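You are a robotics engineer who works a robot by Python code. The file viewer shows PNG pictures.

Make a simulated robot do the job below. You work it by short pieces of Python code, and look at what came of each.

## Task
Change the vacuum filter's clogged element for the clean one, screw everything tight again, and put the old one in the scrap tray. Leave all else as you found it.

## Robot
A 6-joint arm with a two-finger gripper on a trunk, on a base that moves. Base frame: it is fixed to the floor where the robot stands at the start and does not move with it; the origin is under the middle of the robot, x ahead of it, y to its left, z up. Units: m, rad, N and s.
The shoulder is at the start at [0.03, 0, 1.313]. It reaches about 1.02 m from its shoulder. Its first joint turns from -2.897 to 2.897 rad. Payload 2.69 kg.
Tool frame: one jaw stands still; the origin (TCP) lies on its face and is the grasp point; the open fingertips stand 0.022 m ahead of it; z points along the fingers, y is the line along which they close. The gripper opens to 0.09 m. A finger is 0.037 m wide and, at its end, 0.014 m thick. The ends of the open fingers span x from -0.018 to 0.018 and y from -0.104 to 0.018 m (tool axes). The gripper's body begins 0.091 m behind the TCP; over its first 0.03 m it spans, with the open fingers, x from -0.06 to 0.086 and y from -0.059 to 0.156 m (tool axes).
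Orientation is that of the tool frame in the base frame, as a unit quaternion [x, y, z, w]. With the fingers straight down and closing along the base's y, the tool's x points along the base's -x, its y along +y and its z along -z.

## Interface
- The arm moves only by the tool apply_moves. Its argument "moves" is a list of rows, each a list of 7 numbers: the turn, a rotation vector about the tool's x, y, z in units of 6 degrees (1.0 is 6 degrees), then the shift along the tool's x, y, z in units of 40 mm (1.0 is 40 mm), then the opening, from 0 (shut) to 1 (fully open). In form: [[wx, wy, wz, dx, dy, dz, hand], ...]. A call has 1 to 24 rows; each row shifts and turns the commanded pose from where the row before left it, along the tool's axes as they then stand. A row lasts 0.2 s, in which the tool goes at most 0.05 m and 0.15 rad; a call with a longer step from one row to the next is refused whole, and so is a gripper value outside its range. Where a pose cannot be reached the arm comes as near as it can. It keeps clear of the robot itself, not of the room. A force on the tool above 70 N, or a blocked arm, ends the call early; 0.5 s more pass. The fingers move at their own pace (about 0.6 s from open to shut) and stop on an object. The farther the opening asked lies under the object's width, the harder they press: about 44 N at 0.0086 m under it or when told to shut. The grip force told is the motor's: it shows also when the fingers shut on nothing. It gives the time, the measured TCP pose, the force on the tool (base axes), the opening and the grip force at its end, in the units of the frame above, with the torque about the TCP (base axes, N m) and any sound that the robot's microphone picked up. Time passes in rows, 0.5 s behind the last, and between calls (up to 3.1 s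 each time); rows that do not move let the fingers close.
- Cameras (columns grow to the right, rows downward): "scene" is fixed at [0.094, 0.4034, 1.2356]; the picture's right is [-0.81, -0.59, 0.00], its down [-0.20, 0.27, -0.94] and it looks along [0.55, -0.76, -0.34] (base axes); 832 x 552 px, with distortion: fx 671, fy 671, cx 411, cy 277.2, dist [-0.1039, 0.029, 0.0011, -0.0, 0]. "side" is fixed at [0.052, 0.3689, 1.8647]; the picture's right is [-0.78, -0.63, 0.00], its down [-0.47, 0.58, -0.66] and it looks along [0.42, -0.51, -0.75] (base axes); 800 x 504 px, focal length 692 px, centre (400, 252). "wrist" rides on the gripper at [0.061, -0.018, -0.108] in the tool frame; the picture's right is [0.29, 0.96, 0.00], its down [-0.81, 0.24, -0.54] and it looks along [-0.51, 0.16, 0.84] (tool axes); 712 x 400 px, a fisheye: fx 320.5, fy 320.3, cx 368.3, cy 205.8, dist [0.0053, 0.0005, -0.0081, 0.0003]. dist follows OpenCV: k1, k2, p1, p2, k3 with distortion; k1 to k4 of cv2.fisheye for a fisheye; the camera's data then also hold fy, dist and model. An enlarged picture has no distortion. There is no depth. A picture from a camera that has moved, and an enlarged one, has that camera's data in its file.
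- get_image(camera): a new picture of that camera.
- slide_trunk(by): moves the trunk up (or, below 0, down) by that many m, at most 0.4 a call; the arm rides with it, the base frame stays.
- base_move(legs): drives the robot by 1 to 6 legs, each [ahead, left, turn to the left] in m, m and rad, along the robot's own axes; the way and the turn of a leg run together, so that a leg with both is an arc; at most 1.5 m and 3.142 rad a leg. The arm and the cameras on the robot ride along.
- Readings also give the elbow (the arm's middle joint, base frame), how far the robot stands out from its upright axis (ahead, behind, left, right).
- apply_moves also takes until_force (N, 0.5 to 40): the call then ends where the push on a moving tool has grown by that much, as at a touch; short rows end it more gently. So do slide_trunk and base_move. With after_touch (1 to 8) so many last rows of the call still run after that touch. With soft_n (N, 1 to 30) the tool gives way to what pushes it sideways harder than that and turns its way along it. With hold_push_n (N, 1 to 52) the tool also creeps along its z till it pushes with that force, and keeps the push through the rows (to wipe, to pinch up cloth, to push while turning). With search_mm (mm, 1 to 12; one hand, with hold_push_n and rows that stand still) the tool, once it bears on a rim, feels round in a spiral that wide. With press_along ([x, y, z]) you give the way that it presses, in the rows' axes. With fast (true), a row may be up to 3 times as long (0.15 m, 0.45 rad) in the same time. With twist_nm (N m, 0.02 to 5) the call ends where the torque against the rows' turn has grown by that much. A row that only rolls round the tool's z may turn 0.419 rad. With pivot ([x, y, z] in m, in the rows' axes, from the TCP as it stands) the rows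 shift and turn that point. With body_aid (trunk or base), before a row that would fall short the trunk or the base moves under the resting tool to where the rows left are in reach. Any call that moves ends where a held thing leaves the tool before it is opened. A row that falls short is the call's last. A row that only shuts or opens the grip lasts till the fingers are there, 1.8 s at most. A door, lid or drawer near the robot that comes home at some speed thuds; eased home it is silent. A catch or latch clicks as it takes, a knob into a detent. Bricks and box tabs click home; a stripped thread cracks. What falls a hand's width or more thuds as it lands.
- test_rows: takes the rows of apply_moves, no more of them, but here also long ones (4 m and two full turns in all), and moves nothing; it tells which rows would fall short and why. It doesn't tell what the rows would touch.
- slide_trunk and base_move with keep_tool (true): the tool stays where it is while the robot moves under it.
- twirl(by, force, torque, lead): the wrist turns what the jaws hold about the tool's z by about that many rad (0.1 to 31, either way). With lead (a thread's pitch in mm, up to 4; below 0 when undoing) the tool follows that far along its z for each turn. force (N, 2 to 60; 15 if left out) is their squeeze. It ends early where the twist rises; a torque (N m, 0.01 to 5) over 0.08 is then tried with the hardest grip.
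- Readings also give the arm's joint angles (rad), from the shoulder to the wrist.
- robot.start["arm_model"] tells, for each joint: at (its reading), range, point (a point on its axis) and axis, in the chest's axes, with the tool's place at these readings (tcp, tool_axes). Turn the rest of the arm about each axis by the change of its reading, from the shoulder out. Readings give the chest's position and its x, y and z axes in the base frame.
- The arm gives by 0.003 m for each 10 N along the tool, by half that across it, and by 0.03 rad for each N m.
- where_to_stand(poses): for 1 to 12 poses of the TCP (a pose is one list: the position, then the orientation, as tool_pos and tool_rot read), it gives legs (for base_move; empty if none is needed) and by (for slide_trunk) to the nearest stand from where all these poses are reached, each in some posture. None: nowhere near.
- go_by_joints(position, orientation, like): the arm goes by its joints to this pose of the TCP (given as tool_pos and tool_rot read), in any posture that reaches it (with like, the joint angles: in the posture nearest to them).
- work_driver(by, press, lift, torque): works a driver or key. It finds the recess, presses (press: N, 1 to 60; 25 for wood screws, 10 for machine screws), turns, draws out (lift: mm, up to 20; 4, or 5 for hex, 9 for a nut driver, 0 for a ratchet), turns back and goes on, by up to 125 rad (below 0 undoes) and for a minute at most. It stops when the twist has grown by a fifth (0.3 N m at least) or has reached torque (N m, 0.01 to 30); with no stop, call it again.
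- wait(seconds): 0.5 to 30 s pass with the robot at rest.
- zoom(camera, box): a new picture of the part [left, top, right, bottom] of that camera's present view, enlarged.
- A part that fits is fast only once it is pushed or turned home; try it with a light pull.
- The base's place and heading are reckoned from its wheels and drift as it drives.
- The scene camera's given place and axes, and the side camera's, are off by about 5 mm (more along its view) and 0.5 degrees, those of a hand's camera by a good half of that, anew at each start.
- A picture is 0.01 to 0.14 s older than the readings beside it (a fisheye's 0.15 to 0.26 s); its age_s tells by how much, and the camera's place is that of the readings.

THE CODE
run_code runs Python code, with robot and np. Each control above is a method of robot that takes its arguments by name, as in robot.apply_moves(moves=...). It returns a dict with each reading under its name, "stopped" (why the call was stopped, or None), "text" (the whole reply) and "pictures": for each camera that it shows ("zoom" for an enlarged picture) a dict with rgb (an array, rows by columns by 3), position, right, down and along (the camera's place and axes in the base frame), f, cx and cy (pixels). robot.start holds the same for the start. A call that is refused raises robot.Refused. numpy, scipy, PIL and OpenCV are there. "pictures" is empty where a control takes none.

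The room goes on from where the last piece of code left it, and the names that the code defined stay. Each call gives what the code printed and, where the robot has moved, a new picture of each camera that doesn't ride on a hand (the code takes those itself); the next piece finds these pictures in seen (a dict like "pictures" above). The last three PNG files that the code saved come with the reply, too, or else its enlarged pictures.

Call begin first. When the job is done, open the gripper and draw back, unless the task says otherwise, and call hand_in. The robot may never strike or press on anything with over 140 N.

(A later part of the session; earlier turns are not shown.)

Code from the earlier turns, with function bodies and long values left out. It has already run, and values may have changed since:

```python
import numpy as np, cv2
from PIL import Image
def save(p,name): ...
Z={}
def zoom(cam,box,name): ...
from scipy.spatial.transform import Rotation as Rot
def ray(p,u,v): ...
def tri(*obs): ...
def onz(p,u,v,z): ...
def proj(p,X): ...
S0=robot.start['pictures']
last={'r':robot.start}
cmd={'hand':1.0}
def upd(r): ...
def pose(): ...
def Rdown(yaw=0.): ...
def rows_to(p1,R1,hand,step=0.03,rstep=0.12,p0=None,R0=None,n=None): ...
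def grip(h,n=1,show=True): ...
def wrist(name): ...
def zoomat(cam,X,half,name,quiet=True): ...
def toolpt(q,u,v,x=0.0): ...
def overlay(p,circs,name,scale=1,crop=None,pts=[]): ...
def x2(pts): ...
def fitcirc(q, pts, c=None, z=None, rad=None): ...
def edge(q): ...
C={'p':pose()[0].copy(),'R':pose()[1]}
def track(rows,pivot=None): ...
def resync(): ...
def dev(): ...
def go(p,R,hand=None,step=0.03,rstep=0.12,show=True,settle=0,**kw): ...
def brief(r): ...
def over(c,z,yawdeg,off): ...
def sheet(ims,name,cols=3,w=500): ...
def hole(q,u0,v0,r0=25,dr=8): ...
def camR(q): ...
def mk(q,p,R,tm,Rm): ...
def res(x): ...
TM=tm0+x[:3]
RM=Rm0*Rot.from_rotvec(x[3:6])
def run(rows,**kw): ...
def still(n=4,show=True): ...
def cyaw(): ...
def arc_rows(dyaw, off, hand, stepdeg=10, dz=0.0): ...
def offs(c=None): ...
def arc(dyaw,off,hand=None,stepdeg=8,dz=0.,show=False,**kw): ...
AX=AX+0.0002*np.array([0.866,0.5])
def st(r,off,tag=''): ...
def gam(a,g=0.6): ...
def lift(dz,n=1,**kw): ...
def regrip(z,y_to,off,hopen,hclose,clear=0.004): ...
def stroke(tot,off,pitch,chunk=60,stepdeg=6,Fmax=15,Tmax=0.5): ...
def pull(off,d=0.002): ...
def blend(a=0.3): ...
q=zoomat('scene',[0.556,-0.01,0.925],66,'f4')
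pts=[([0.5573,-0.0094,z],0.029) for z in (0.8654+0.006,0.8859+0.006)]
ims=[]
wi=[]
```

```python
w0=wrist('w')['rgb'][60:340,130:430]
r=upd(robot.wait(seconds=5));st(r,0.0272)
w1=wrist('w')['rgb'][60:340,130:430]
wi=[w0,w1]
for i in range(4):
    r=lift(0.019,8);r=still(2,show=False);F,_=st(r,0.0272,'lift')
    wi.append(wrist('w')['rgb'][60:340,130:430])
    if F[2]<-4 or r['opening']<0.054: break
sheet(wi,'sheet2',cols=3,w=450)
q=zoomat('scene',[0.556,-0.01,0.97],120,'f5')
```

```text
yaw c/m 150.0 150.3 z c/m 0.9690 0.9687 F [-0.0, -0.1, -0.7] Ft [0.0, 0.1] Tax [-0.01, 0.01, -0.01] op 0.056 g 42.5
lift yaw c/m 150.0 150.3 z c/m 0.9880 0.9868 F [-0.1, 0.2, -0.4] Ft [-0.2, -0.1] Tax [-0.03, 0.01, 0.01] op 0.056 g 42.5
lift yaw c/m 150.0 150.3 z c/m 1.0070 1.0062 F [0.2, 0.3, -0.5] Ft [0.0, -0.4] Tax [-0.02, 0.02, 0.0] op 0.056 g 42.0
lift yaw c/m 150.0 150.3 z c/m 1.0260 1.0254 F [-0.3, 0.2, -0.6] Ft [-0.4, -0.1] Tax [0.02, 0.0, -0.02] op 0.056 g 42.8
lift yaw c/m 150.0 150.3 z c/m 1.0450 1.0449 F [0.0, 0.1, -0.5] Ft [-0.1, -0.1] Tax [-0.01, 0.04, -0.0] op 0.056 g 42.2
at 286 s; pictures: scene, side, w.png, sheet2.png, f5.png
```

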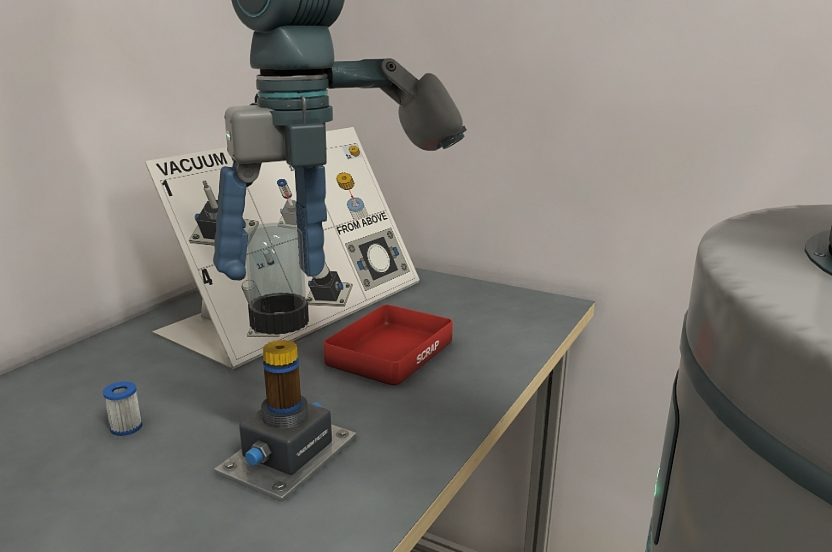

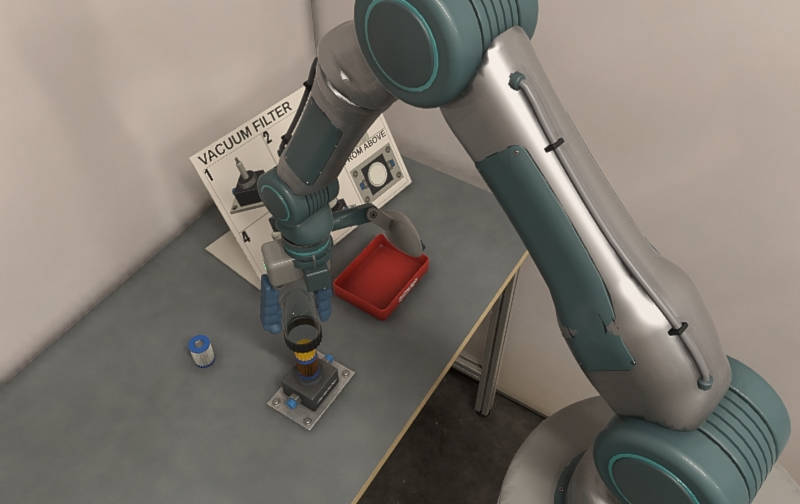

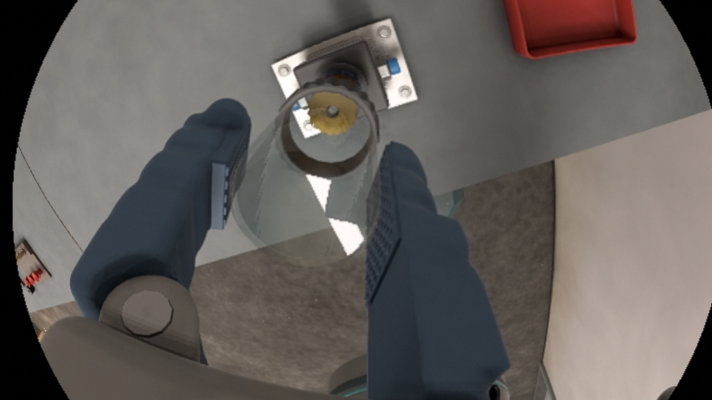

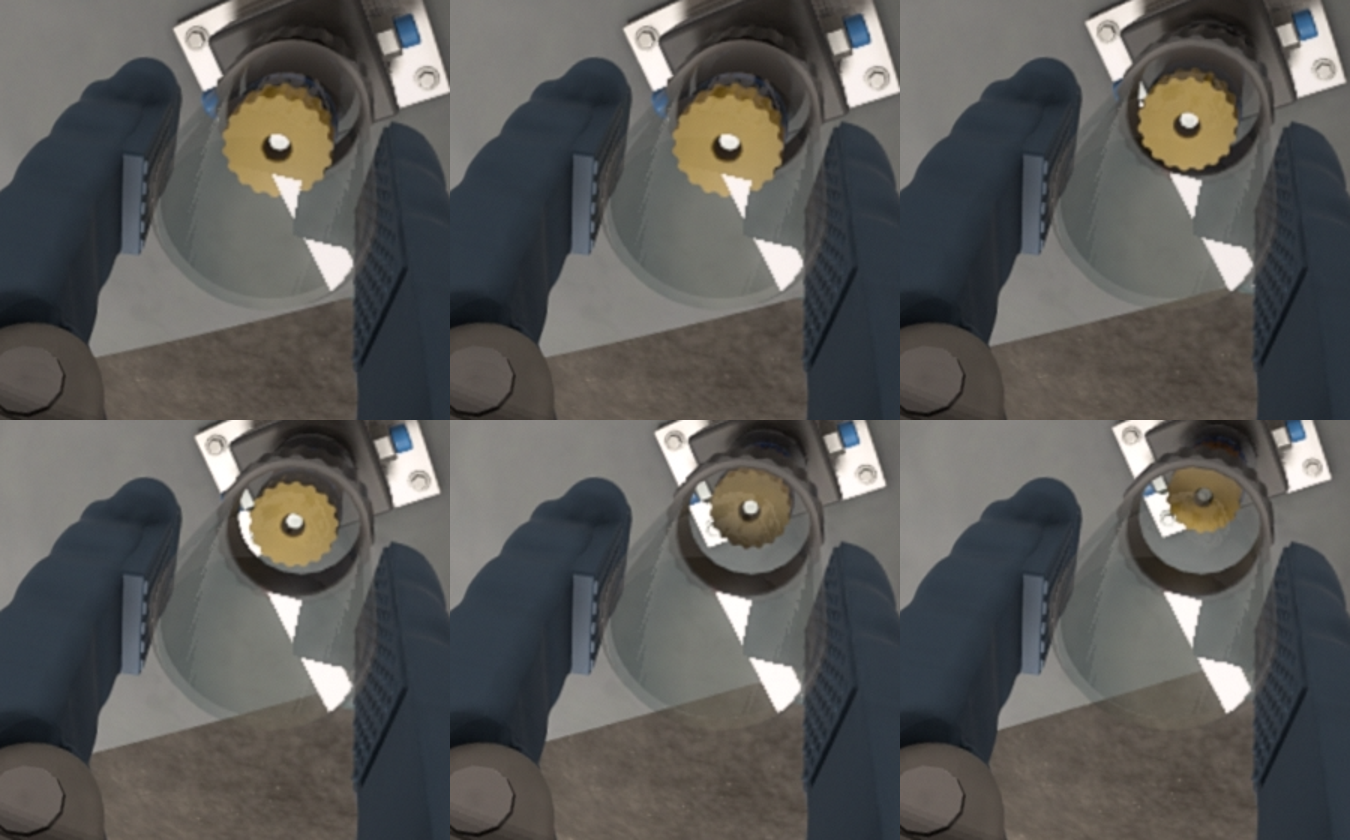

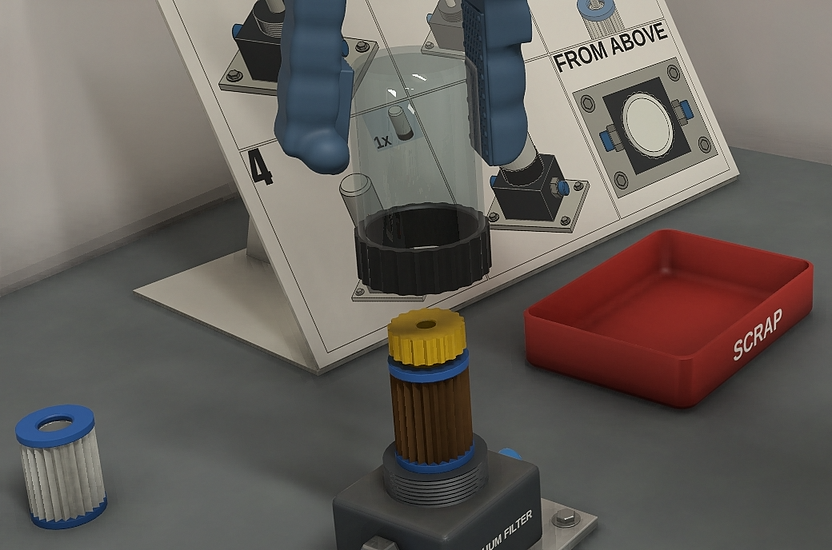

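```python
print('table edge',onz(S0['side'],353,502,0.82),onz(S0['side'],450,372,0.82),'back',onz(S0['side'],2,383,0.82))
C['p'][2]-=0.0007
BOWL=np.array([0.55,0.20])
go(*over(BOWL,1.045,150,0.0272),step=0.012)
go(*over(BOWL,0.915,150,0.0272),step=0.008,settle=2)
r=go(*over(BOWL,0.885,150,0.0272),step=0.0012,until_force=2.5)
still(4)
wrist('w')
q=zoomat('side',[0.55,0.2,0.88],70,'f5')
```

```text
table edge [0.3691977  0.09200133 0.82      ] [ 0.39050695 -0.18672722  0.82      ] back [0.97779681 0.31828523 0.82      ]
pos [0.5352, 0.1774, 1.0456] ypr [150.34, -0.02, 0.36] F [-0.4, -0.4, -0.4] T [0.01, 0.02, 0.0] open 0.056 g 43.1 stop None t 290.8
   dev [-1.2  1.   0.6] [-0.3   0.2   0.34]
pos [0.536, 0.1778, 0.9144] ypr [150.34, -0.02, 0.36] F [-0.26, 0.17, -1.03] T [-0.01, -0.01, 0.0] open 0.056 g 42.6 stop None t 294.9
   dev [-0.4  1.4 -0.6] [-0.3   0.2   0.34]
pos [0.536, 0.1757, 0.8912] ypr [150.34, -0.13, 0.39] F [0.6, 0.8, -1.1] T [-0.02, 0.05, 0.02] open 0.056 g 41.8 stop stopped in row 23: the force on the tool changed by as much as was asked; the commanded pose now lies on the row's line, as far along as the tool got t 300.0
   | stopped in row 23: the force on the tool changed by as much as was asked; the commanded pose now lies on the row's line, as far along as the tool got
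   dev [-0.4 -0.7  0. ] [-0.27  0.31  0.34]
pos [0.5361, 0.1759, 0.8911] ypr [150.34, -0.02, 0.36] F [0.2, -0.41, -0.25] T [-0.04, 0.01, 0.01] open 0.056 g 42.7 stop None t 300.9
   dev [-0.3 -0.5 -0.1] [-0.3   0.2   0.34] Ftool [0.4 0.3 0.2]
at 301 s; pictures: scene, side, w.png, f5.png
```

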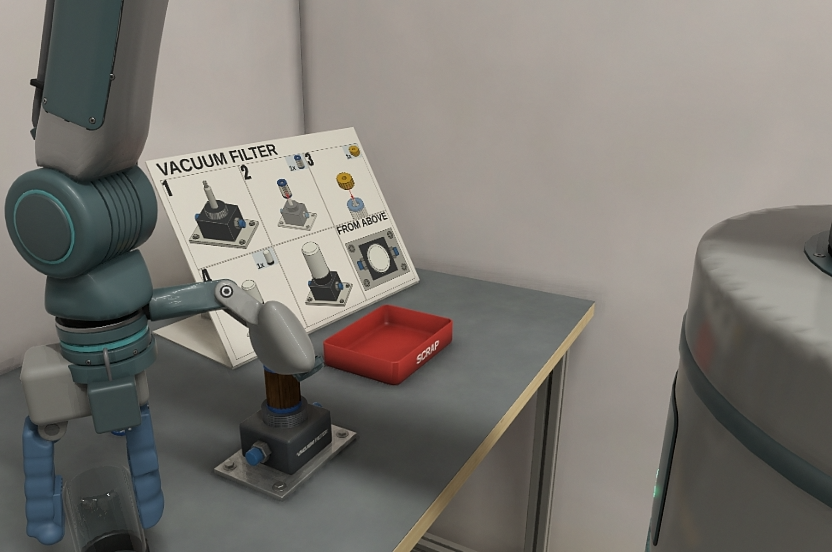

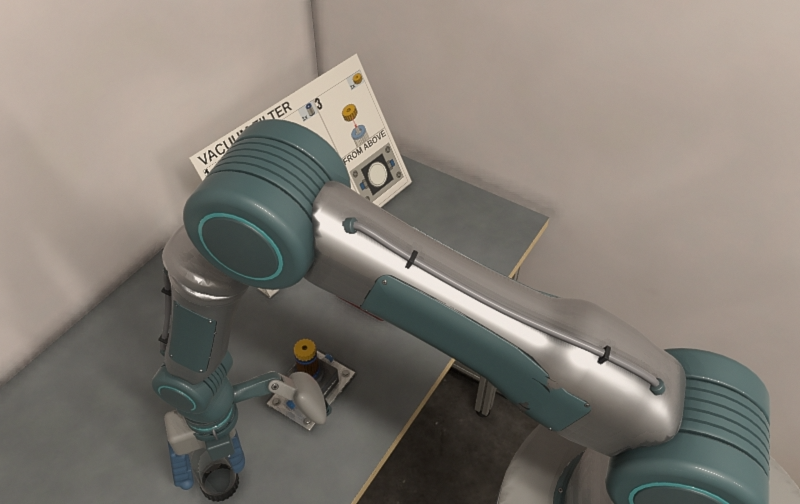

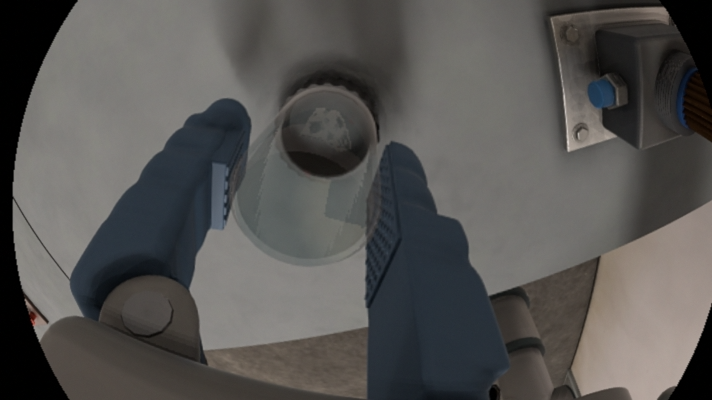

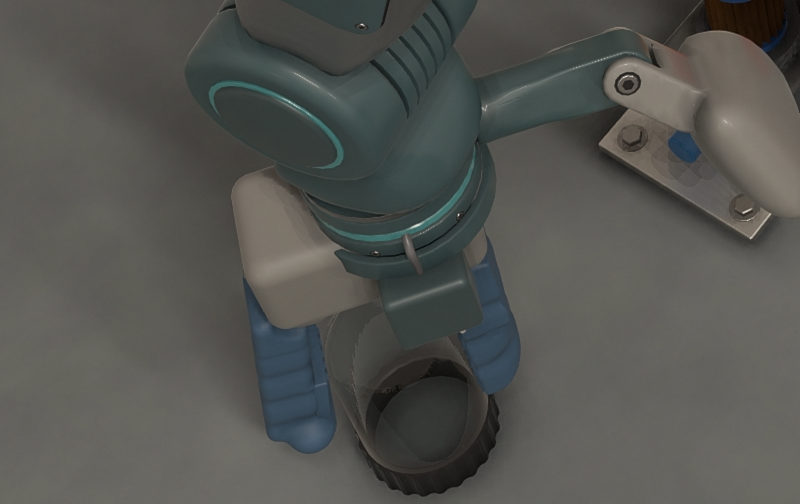

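```python
lift(-0.0007);F,_=st(still(4,show=False),0.0272)
if F[2]<0.5:
    lift(-0.0007);F,_=st(still(4,show=False),0.0272)
print(F)
if F[2]>0.5:
    BOWL_Z=C['p'][2]+F[2]*0.0003
    for h in [0.6,0.65,0.8]: run([[0,0,0,0,0,0,h]])
    st(still(3,show=False),0.0272)
    go(*over(BOWL,C['p'][2],150,0.033),step=0.002,show=False)
    go(*over(BOWL,0.97,150,0.033),step=0.01,settle=3)
    q=zoomat('wrist',[BOWL[0],BOWL[1],0.87],70,'wbowl');q['Cp'],q['CR']=C['p'].copy(),C['R']
    go(*over(BOWL,1.03,150,0.033),step=0.02)
    print(BOWL_Z)
```

```text
yaw c/m 150.0 150.3 z c/m 0.8905 0.8911 F [-0.1, -0.6, 0.3] Ft [0.2, 0.5] Tax [-0.06, -0.03, -0.02] op 0.056 g 41.8
 yaw c/m 150.0 150.3 z c/m 0.8898 0.8911 F [-0.3, -0.6, 1.4] Ft [-0.0, 0.7] Tax [-0.08, 0.02, -0.03] op 0.056 g 42.5
[-0.34 -0.57  1.38]
 yaw c/m 150.0 150.3 z c/m 0.8898 0.8899 F [-0.1, -0.3, 0.0] Ft [0.1, 0.3] Tax [0.01, -0.04, -0.04] op 0.0716 g 0.2
pos [0.5334, 0.1718, 0.9691] ypr [150.34, -0.02, 0.36] F [-0.23, -0.08, 0.05] T [0.0, -0.01, 0.02] open 0.0716 g 0.0 stop None t 310.1
   dev [-0.1  0.4 -0.9] [-0.3   0.2   0.34]
pos [0.5332, 0.1724, 1.0296] ypr [150.34, 0.12, 0.44] F [0.7, -1.0, 0.3] T [0.02, -0.01, 0.0] open 0.0716 g 0.1 stop None t 311.2
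   dev [-0.3  1.  -0.4] [-0.44  0.12  0.34]
0.8901940000000002
at 311 s; pictures: scene, side, wbowl.png
```

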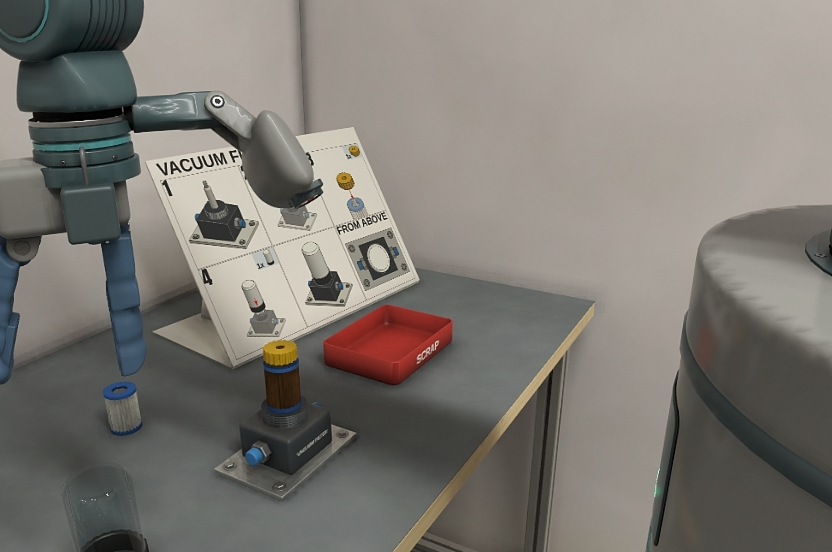

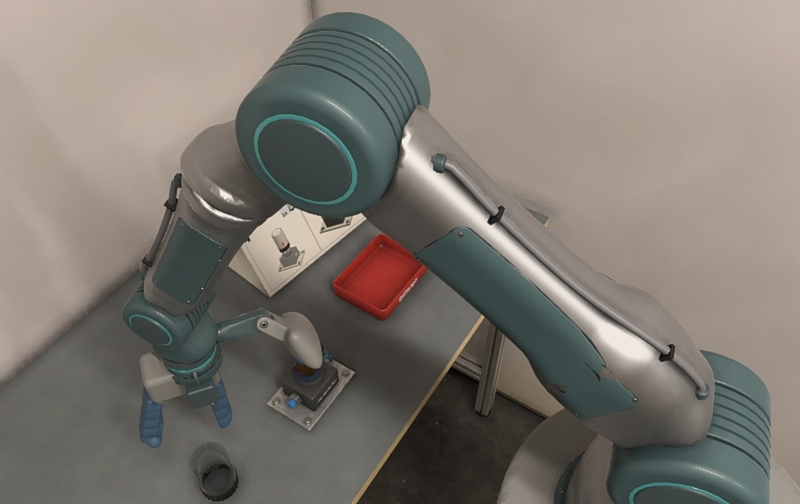

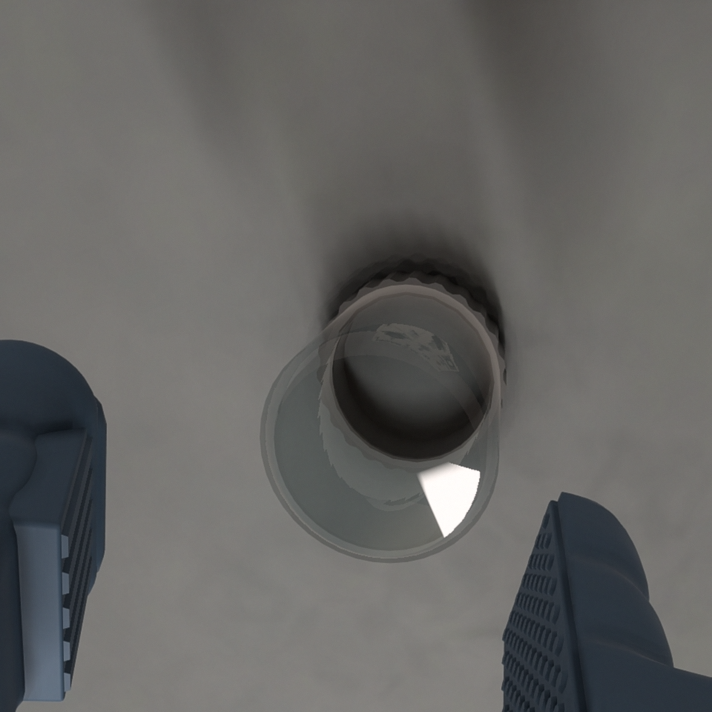

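```python
C['p']=C['p']+np.array([-0.0003,0.0005,-0.0004]);C['R']=Rot.from_rotvec(np.radians([-0.2,0.15,0.3]))*C['R']
def wcam(q,p=None,R=None):
    return mk(q,C['p'].copy() if p is None else p,C['R'] if R is None else R,TM,RM)
go(*over(AX,1.03,60,0.02),step=0.025,show=False)
go(*over(AX,1.0,-60,0.02),step=0.025,settle=4)
q=zoomat('wrist',[AX[0],AX[1],0.947],40,'wn');qc=wcam(q);qm=wcam(q,*pose())
u,v=proj(qc,[AX[0],AX[1],0.947])[0];h=hole(q,u,v,r0=36,dr=14);print(u,v,h,onz(qc,h[0],h[1],0.947),onz(qm,h[0],h[1],0.947))
q=zoomat('scene',[0.556,-0.01,0.91],50,'f5')
go(*over(AX,0.980,-60,0.008),settle=3,show=False)
r=go(*over(AX,0.960,-60,0.008),step=0.0008,until_force=2.0)
st(still(4,show=False),0);lift(-0.001);st(still(4,show=False),0)
q=zoomat('scene',[0.556,-0.01,0.94],45,'f6')
go(*over(AX,0.985,-60,0.008),settle=2)
```

```text
pos [0.5726, 0.0001, 0.9969] ypr [-60.26, 0.16, 0.04] F [0.31, 0.04, 0.14] T [0.0, 0.02, 0.0] open 0.0716 g 0.1 stop None t 319.8
   dev [-0.2  0.2 -3.1] [ 0.16  0.04 -0.26]
407.7146137486585 371.3309822966795 (404.71600341796875, 381.43328857421875, 73.13372802734375, 78.12651062011719) [ 0.55606283 -0.01119999  0.947     ] [ 0.55514893 -0.00975025  0.947     ]
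pos [0.5617, -0.0064, 0.97] ypr [-60.1, 0.11, 0.2] F [0.4, -0.3, 1.1] T [0.0, 0.04, 0.0] open 0.0716 g 0.0 stop stopped in row 13: the force on the tool changed by as much as was asked; the commanded pose now lies on the row's line, as far along as the tool got t 323.9
   | stopped in row 13: the force on the tool changed by as much as was asked; the commanded pose now lies on the row's line, as far along as the tool got
   dev [-0.7 -0.3 -0. ] [ 0.2  -0.11 -0.1 ]
 yaw c/m -60.0 -60.1 z c/m 0.9700 0.9700 F [0.8, 0.3, 0.8] Ft [-0.1, 0.9] Tax [-0.05, 0.02, 0.01] op 0.0716 g 0.1
 yaw c/m -60.0 -60.1 z c/m 0.9690 0.9700 F [-1.2, 1.0, 3.2] Ft [1.5, -0.5] Tax [0.0, 0.02, -0.03] op 0.0716 g 0.2
pos [0.5616, -0.007, 0.9843] ypr [-60.26, 0.06, 0.1] F [-0.44, 0.09, 0.4] T [0.03, -0.03, -0.01] open 0.0716 g 0.1 stop None t 327.2
   dev [-0.8 -0.9 -0.7] [ 0.1  -0.06 -0.26]
at 327 s; pictures: scene, side, wn.png, f5.png, f6.png
```

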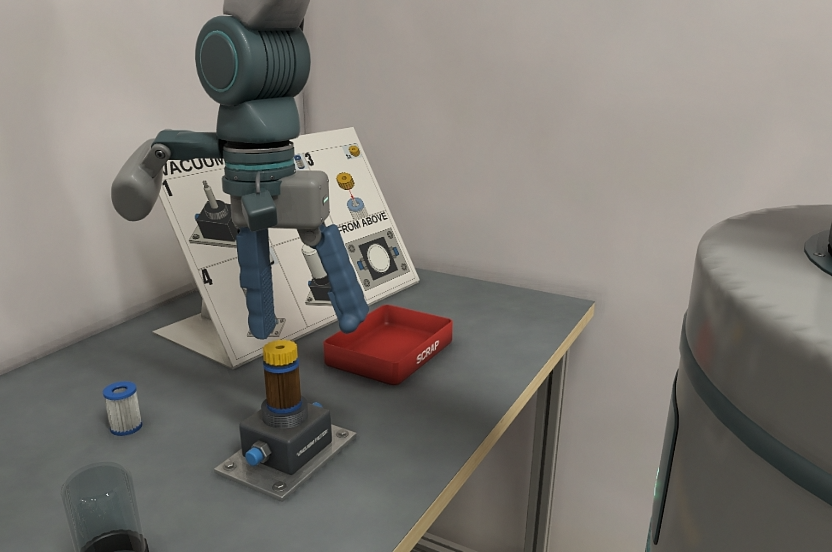

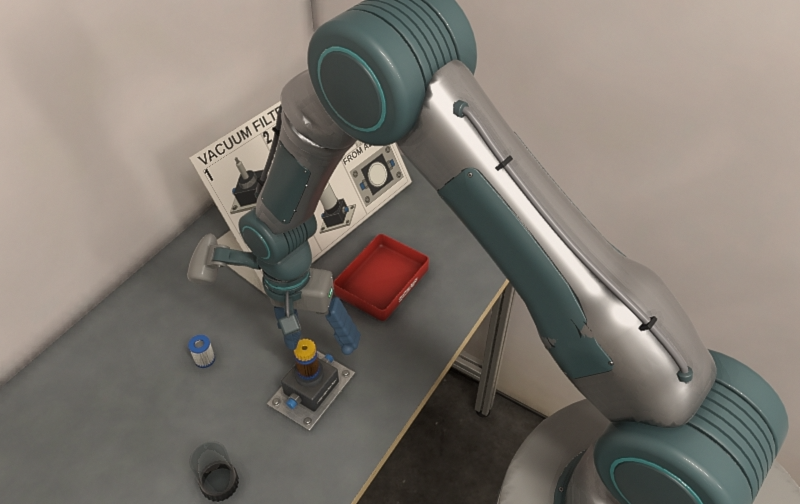

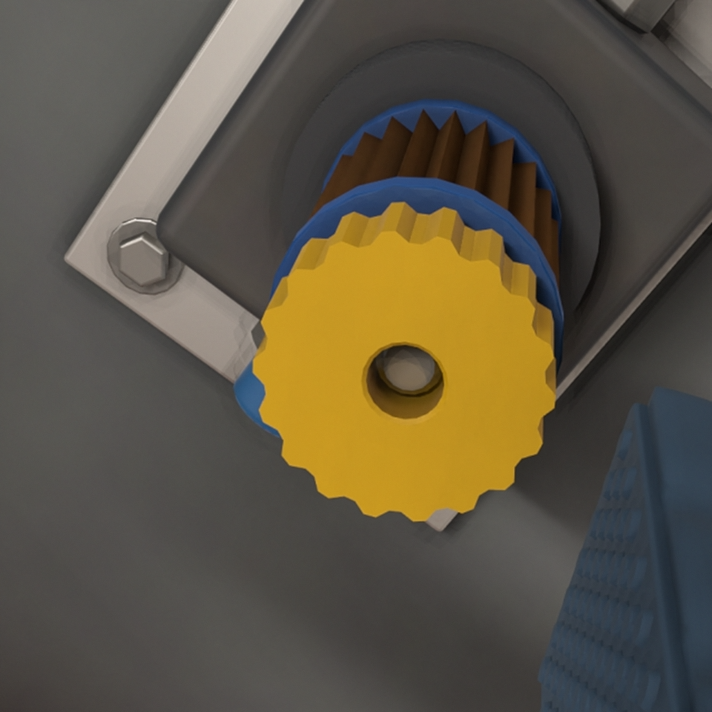

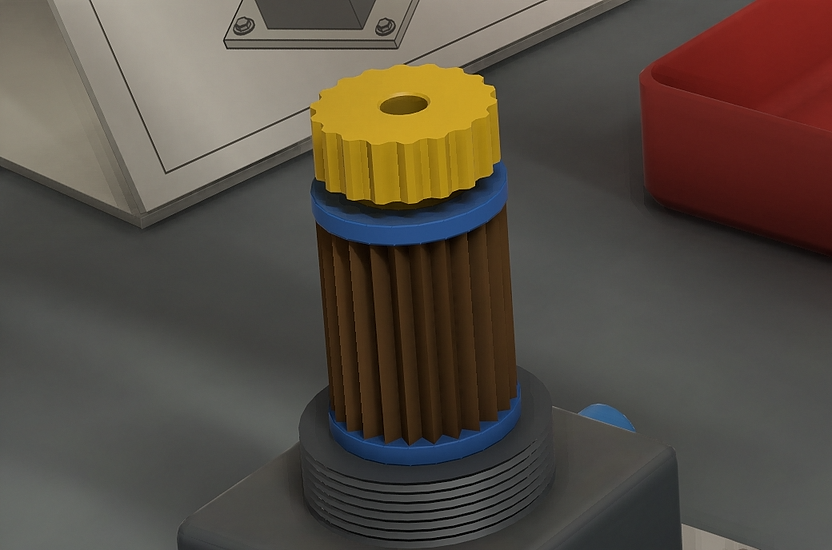

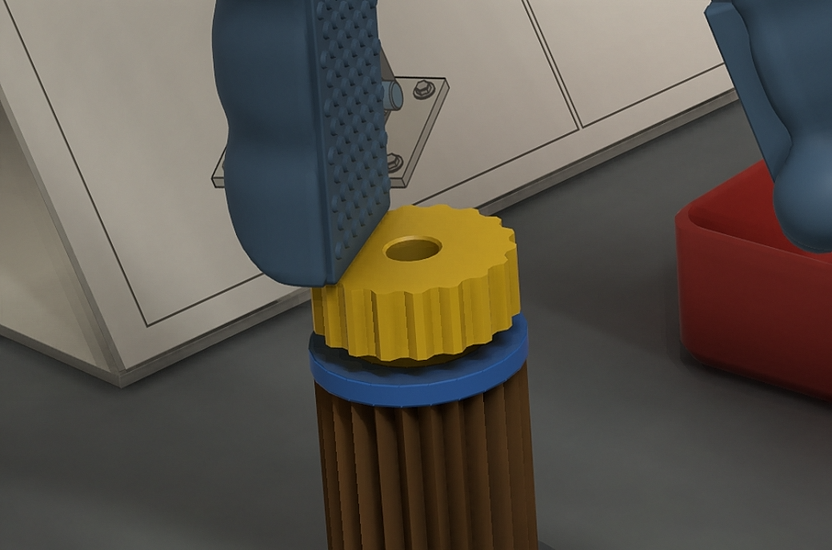

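```python
ZN=0.9552
go(*over(AX,0.985,-60,0.023),hand=0.6,show=False)
go(*over(AX,ZN,-60,0.023),step=0.003,until_force=3,settle=2)
y0=-60;res_=[]
for y in [-60,30,120,-150]:
    go(*over(AX,ZN,y0,0.023),show=False)
    if y!=y0:
        r=arc(y-y0,0.023);y0=y
        assert not r['stopped'],r['text']
    go(*over(AX,ZN,y,0.021),show=False,settle=3)
    r=go(*over(AX,ZN,y,0.014),step=0.0003,until_force=2,show=False)
    r=still(5)
    p,R=pose()
    print(y,'off cmd',offs(),'meas',(C['R'].inv().apply(p-np.r_[AX,p[2]])[:2]*1000).round(2))
    if y in(-60,120): q=zoomat('scene',[0.556,-0.01,0.945],40,'n%d'%y)
```

```text
pos [0.5766, 0.0006, 0.9545] ypr [-60.1, 0.0, 0.0] F [-0.03, -0.41, -0.33] T [0.0, 0.01, -0.02] open 0.0533 g 0.0 stop None t 330.6
   dev [ 1.2 -0.8 -0.7] [ 0.  -0.  -0.1]
pos [0.5704, -0.001, 0.9541] ypr [-60.26, 0.1, -0.06] F [1.08, 0.07, 0.45] T [0.03, -0.03, 0.01] open 0.0533 g 0.0 stop None t 336.8
   dev [-0.2  0.3 -1.1] [ 0.06  0.1  -0.26] Ftool [-0.5  1.  -0.4]
-60 off cmd [ 0.   17.51] meas [ 0.42 17.48]
pos [0.5454, 0.0042, 0.9545] ypr [29.8, -0.17, 0.19] F [-0.94, 1.54, 0.93] T [0.02, 0.02, -0.01] open 0.0533 g 0.1 stop None t 346.4
   dev [-1.4 -0.8 -0.7] [ 0.25 -0.05 -0.2 ] Ftool [ 0.   1.8 -0.9]
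30 off cmd [ 0.   17.43] meas [ 1.57 17.42]
pos [0.5418, -0.0181, 0.9535] ypr [119.74, -0.21, -0.14] F [0.21, -0.3, 0.16] T [-0.01, 0.02, -0.03] open 0.0533 g 0.1 stop None t 356.6
   dev [-0.1 -0.2 -1.7] [ 0.26 -0.02 -0.26] Ftool [ 0.4 -0.  -0.2]
120 off cmd [ 0.   15.66] meas [ 0.09 15.84]
pos [0.5626, -0.0241, 0.9551] ypr [-150.34, 0.23, -0.41] F [1.36, -1.5, 0.17] T [-0.05, -0.04, -0.03] open 0.0533 g 0.1 stop None t 371.7
   dev [-0.7 -0.4 -0.1] [ 0.47  0.01 -0.34] Ftool [ 0.4  2.  -0.2]
-150 off cmd [ 0.   15.69] meas [-0.83 15.69]
at 372 s; pictures: scene, side, n-60.png, n120.png
```

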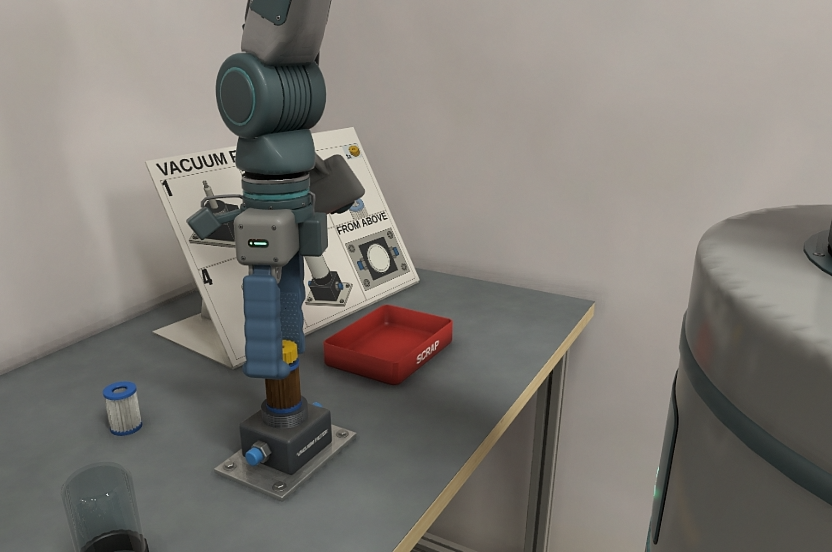

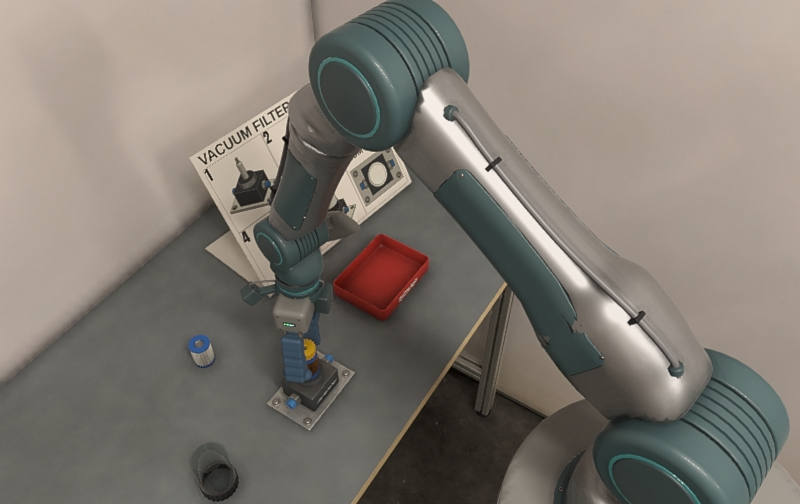

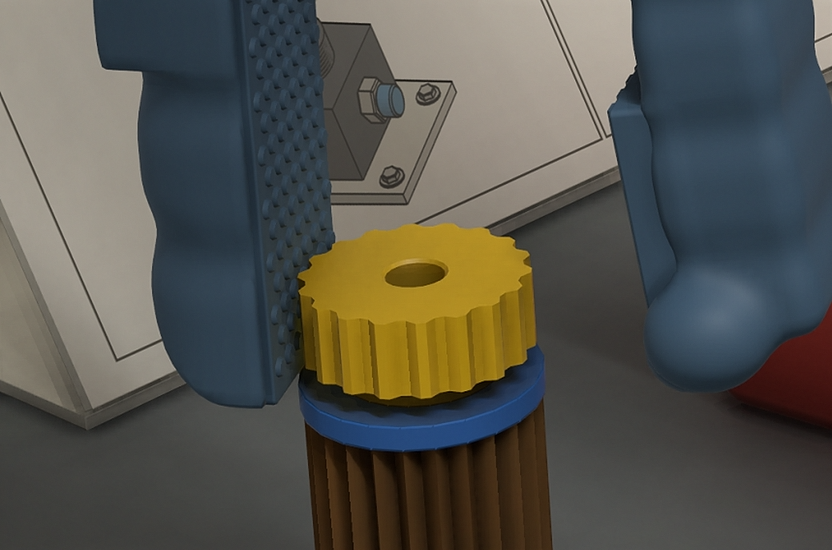

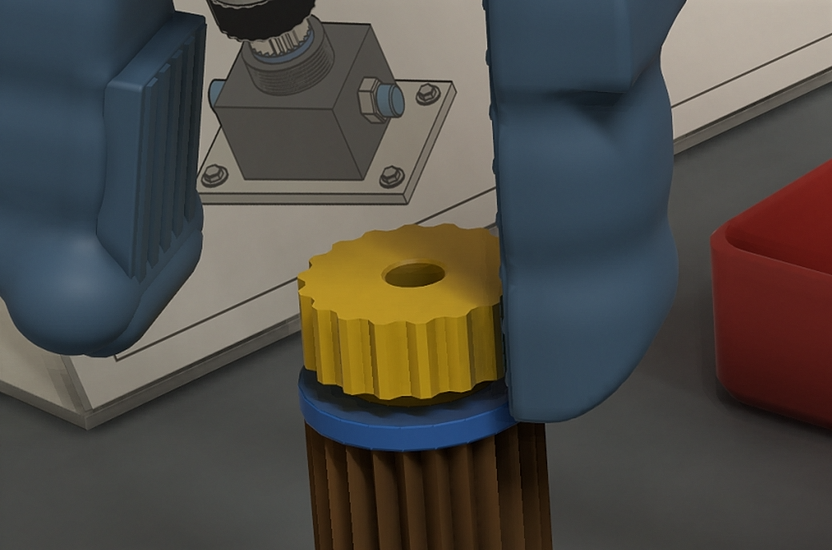

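```python
AXB=AX.copy();AX=np.array([0.5558,-0.0090]);OFFN=0.0166
C['p'][2]-=0.0007;C['R']=Rot.from_rotvec(np.radians([0.2,0.0,-0.25]))*C['R']
go(*over(AX,ZN,-150,0.019),show=False,settle=1)
go(*over(AX,ZN,-150,OFFN),show=False,settle=2)
for h in [0.42,0.36,0.32,0.25]:
    run([[0,0,0,0,0,0,h]]);st(still(3,show=False),OFFN,str(h))
wrist('w')
nut_turn=0
for i in range(12):
    r=run(arc_rows(2,OFFN,0.25)+[[0,0,0,0,0,0,0.25]]*2,pivot=[0,-OFFN,0]);nut_turn+=2
    F,Ta=st(r,OFFN)
    if abs(Ta[2])>1.2 or r['stopped']: break
q=zoomat('scene',[0.556,-0.01,0.945],40,'n1')
```

```text
0.42 yaw c/m -150.0 -149.7 z c/m 0.9552 0.9537 F [0.0, 0.0, -0.1] Ft [0.0, -0.0] Tax [0.03, 0.0, 0.04] op 0.0376 g 0.0
0.36 yaw c/m -150.0 -149.7 z c/m 0.9552 0.9561 F [-0.3, 0.8, -0.7] Ft [0.2, -0.8] Tax [0.01, 0.01, 0.02] op 0.0328 g 1.6
0.32 yaw c/m -150.0 -149.7 z c/m 0.9552 0.9561 F [-1.9, 2.6, 0.7] Ft [-0.3, -3.2] Tax [-0.1, -0.07, 0.0] op 0.0321 g 18.0
0.25 yaw c/m -150.0 -149.9 z c/m 0.9552 0.9561 F [-1.6, 2.9, 0.7] Ft [0.1, -3.3] Tax [-0.07, -0.11, 0.01] op 0.0315 g 41.7
 yaw c/m -148.0 -148.3 z c/m 0.9552 0.9556 F [-2.2, 1.6, 0.8] Ft [-1.1, -2.5] Tax [-0.04, -0.06, -0.16] op 0.0315 g 41.8
 yaw c/m -146.0 -146.2 z c/m 0.9552 0.9556 F [-2.1, 1.8, 0.6] Ft [-0.8, -2.7] Tax [-0.06, -0.05, -0.12] op 0.0315 g 41.6
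 yaw c/m -144.0 -144.3 z c/m 0.9552 0.9562 F [-1.9, 1.6, 0.8] Ft [-0.5, -2.4] Tax [-0.04, 0.01, -0.06] op 0.0315 g 41.9
 yaw c/m -142.0 -142.2 z c/m 0.9552 0.9562 F [-1.4, 2.6, 0.9] Ft [0.5, -2.9] Tax [-0.04, -0.04, -0.14] op 0.0315 g 42.2
 yaw c/m -140.0 -140.4 z c/m 0.9552 0.9555 F [-2.2, 1.9, 0.5] Ft [-0.4, -2.9] Tax [-0.02, -0.04, -0.11] op 0.0315 g 41.8
 yaw c/m -138.0 -138.1 z c/m 0.9552 0.9555 F [-2.3, 1.7, 0.7] Ft [-0.6, -2.8] Tax [0.0, -0.03, -0.08] op 0.0315 g 42.6
 yaw c/m -136.0 -136.1 z c/m 0.9552 0.9555 F [-2.2, 2.0, 1.3] Ft [-0.2, -2.9] Tax [-0.04, -0.02, -0.09] op 0.0315 g 42.0
 yaw c/m -134.0 -134.4 z c/m 0.9552 0.9555 F [-2.3, 1.7, 0.7] Ft [-0.4, -2.8] Tax [-0.04, -0.06, -0.07] op 0.0315 g 41.8
 yaw c/m -132.0 -132.5 z c/m 0.9552 0.9556 F [-2.9, 2.0, 1.3] Ft [-0.4, -3.5] Tax [0.01, -0.08, -0.07] op 0.0315 g 41.6
 yaw c/m -130.0 -129.9 z c/m 0.9552 0.9556 F [-3.0, 2.0, 0.6] Ft [-0.4, -3.5] Tax [0.01, -0.05, -0.13] op 0.0315 g 41.9
 yaw c/m -128.0 -128.0 z c/m 0.9552 0.9562 F [-2.6, 2.1, 1.0] Ft [0.0, -3.3] Tax [-0.05, -0.1, -0.08] op 0.0315 g 41.9
 yaw c/m -126.0 -126.3 z c/m 0.9552 0.9562 F [-2.6, 1.9, 0.7] Ft [-0.0, -3.2] Tax [-0.03, -0.06, -0.09] op 0.0315 g 42.3
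at 387 s; pictures: scene, side, w.png, n1.png
```

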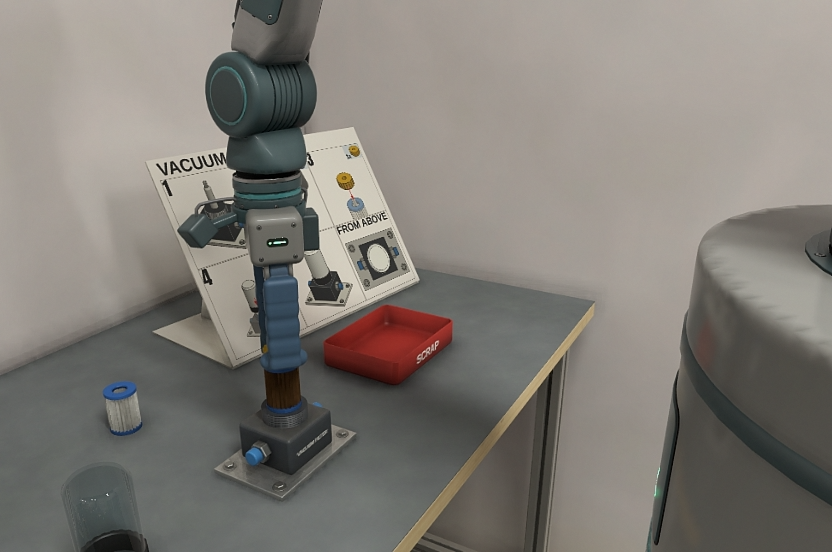

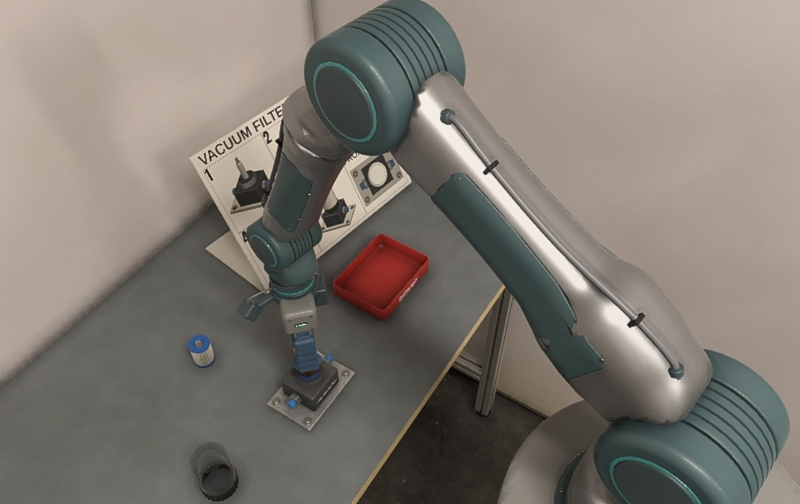

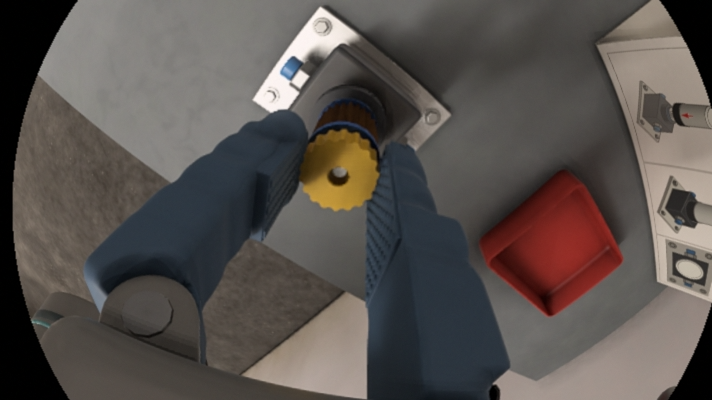

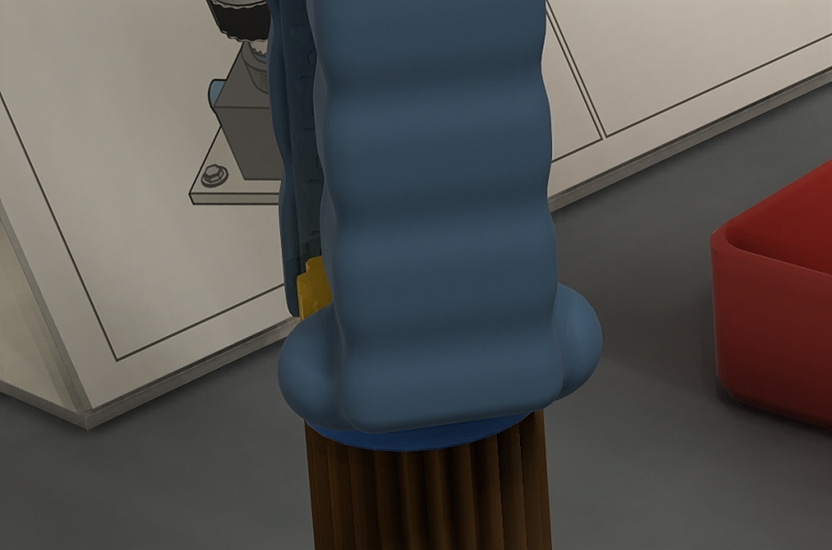

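```python
OFFN=0.0162
go(*over(AX,C['p'][2],cyaw(),OFFN),show=False)
def stroke2(tot,off,pitch,chunk=60,stepdeg=6,Fmax=14,Tmax=0.4,tag=None):
    done=0
    while abs(done)<abs(tot)-1e-6:
        d=np.sign(tot)*min(chunk,abs(tot-done));h=cmd['hand']
        r=run(arc_rows(d,off,h,stepdeg=stepdeg)+[[0,0,0,0,0,-pitch*d/360/0.04,h]]+[[0,0,0,0,0,0,h]]*3,pivot=[0,-off,0]);done+=d
        F,Ta=st(r,off,'' if tag is None else '%d'%(tag+done))
        if r['stopped'] or np.linalg.norm(F)>Fmax or abs(Ta[2])>Tmax: print('halt');break
    return done
nut_turn+=stroke2(266,OFFN,0.00125,chunk=45,tag=nut_turn)
q=zoomat('scene',[0.556,-0.01,0.945],40,'n1')
wrist('w')
a=Z['n120']['rgb'][150:500,250:600];b=q['rgb'][150:500,250:600]
Image.fromarray(np.hstack([a,b])).resize((1400,700),Image.BICUBIC).save('cmp.png')
```

```text
69 yaw c/m -81.0 -80.8 z c/m 0.9554 0.9551 F [0.3, -1.0, 0.8] Ft [-1.1, 0.2] Tax [0.01, -0.04, 0.03] op 0.0315 g 42.6
114 yaw c/m -36.0 -36.1 z c/m 0.9555 0.9558 F [0.4, -1.5, 0.9] Ft [-1.2, -1.0] Tax [0.02, -0.04, 0.05] op 0.0315 g 42.2
159 yaw c/m 9.0 8.9 z c/m 0.9557 0.9558 F [2.4, -1.7, 0.9] Ft [-2.1, -2.1] Tax [0.22, -0.07, 0.04] op 0.0315 g 41.9
204 yaw c/m 54.0 54.0 z c/m 0.9558 0.9556 F [2.8, 1.6, 0.1] Ft [-3.0, -1.3] Tax [0.21, 0.17, -0.01] op 0.0315 g 41.9
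249 yaw c/m 99.0 99.2 z c/m 0.9560 0.9555 F [3.2, 2.6, -0.4] Ft [-2.0, -3.6] Tax [-0.07, 0.19, -0.05] op 0.0315 g 42.2
290 yaw c/m 140.0 139.9 z c/m 0.9561 0.9559 F [1.9, 2.1, 0.7] Ft [0.1, -2.8] Tax [-0.18, 0.16, -0.01] op 0.0315 g 41.9
at 402 s; pictures: scene, side, n1.png, w.png, cmp.png
```

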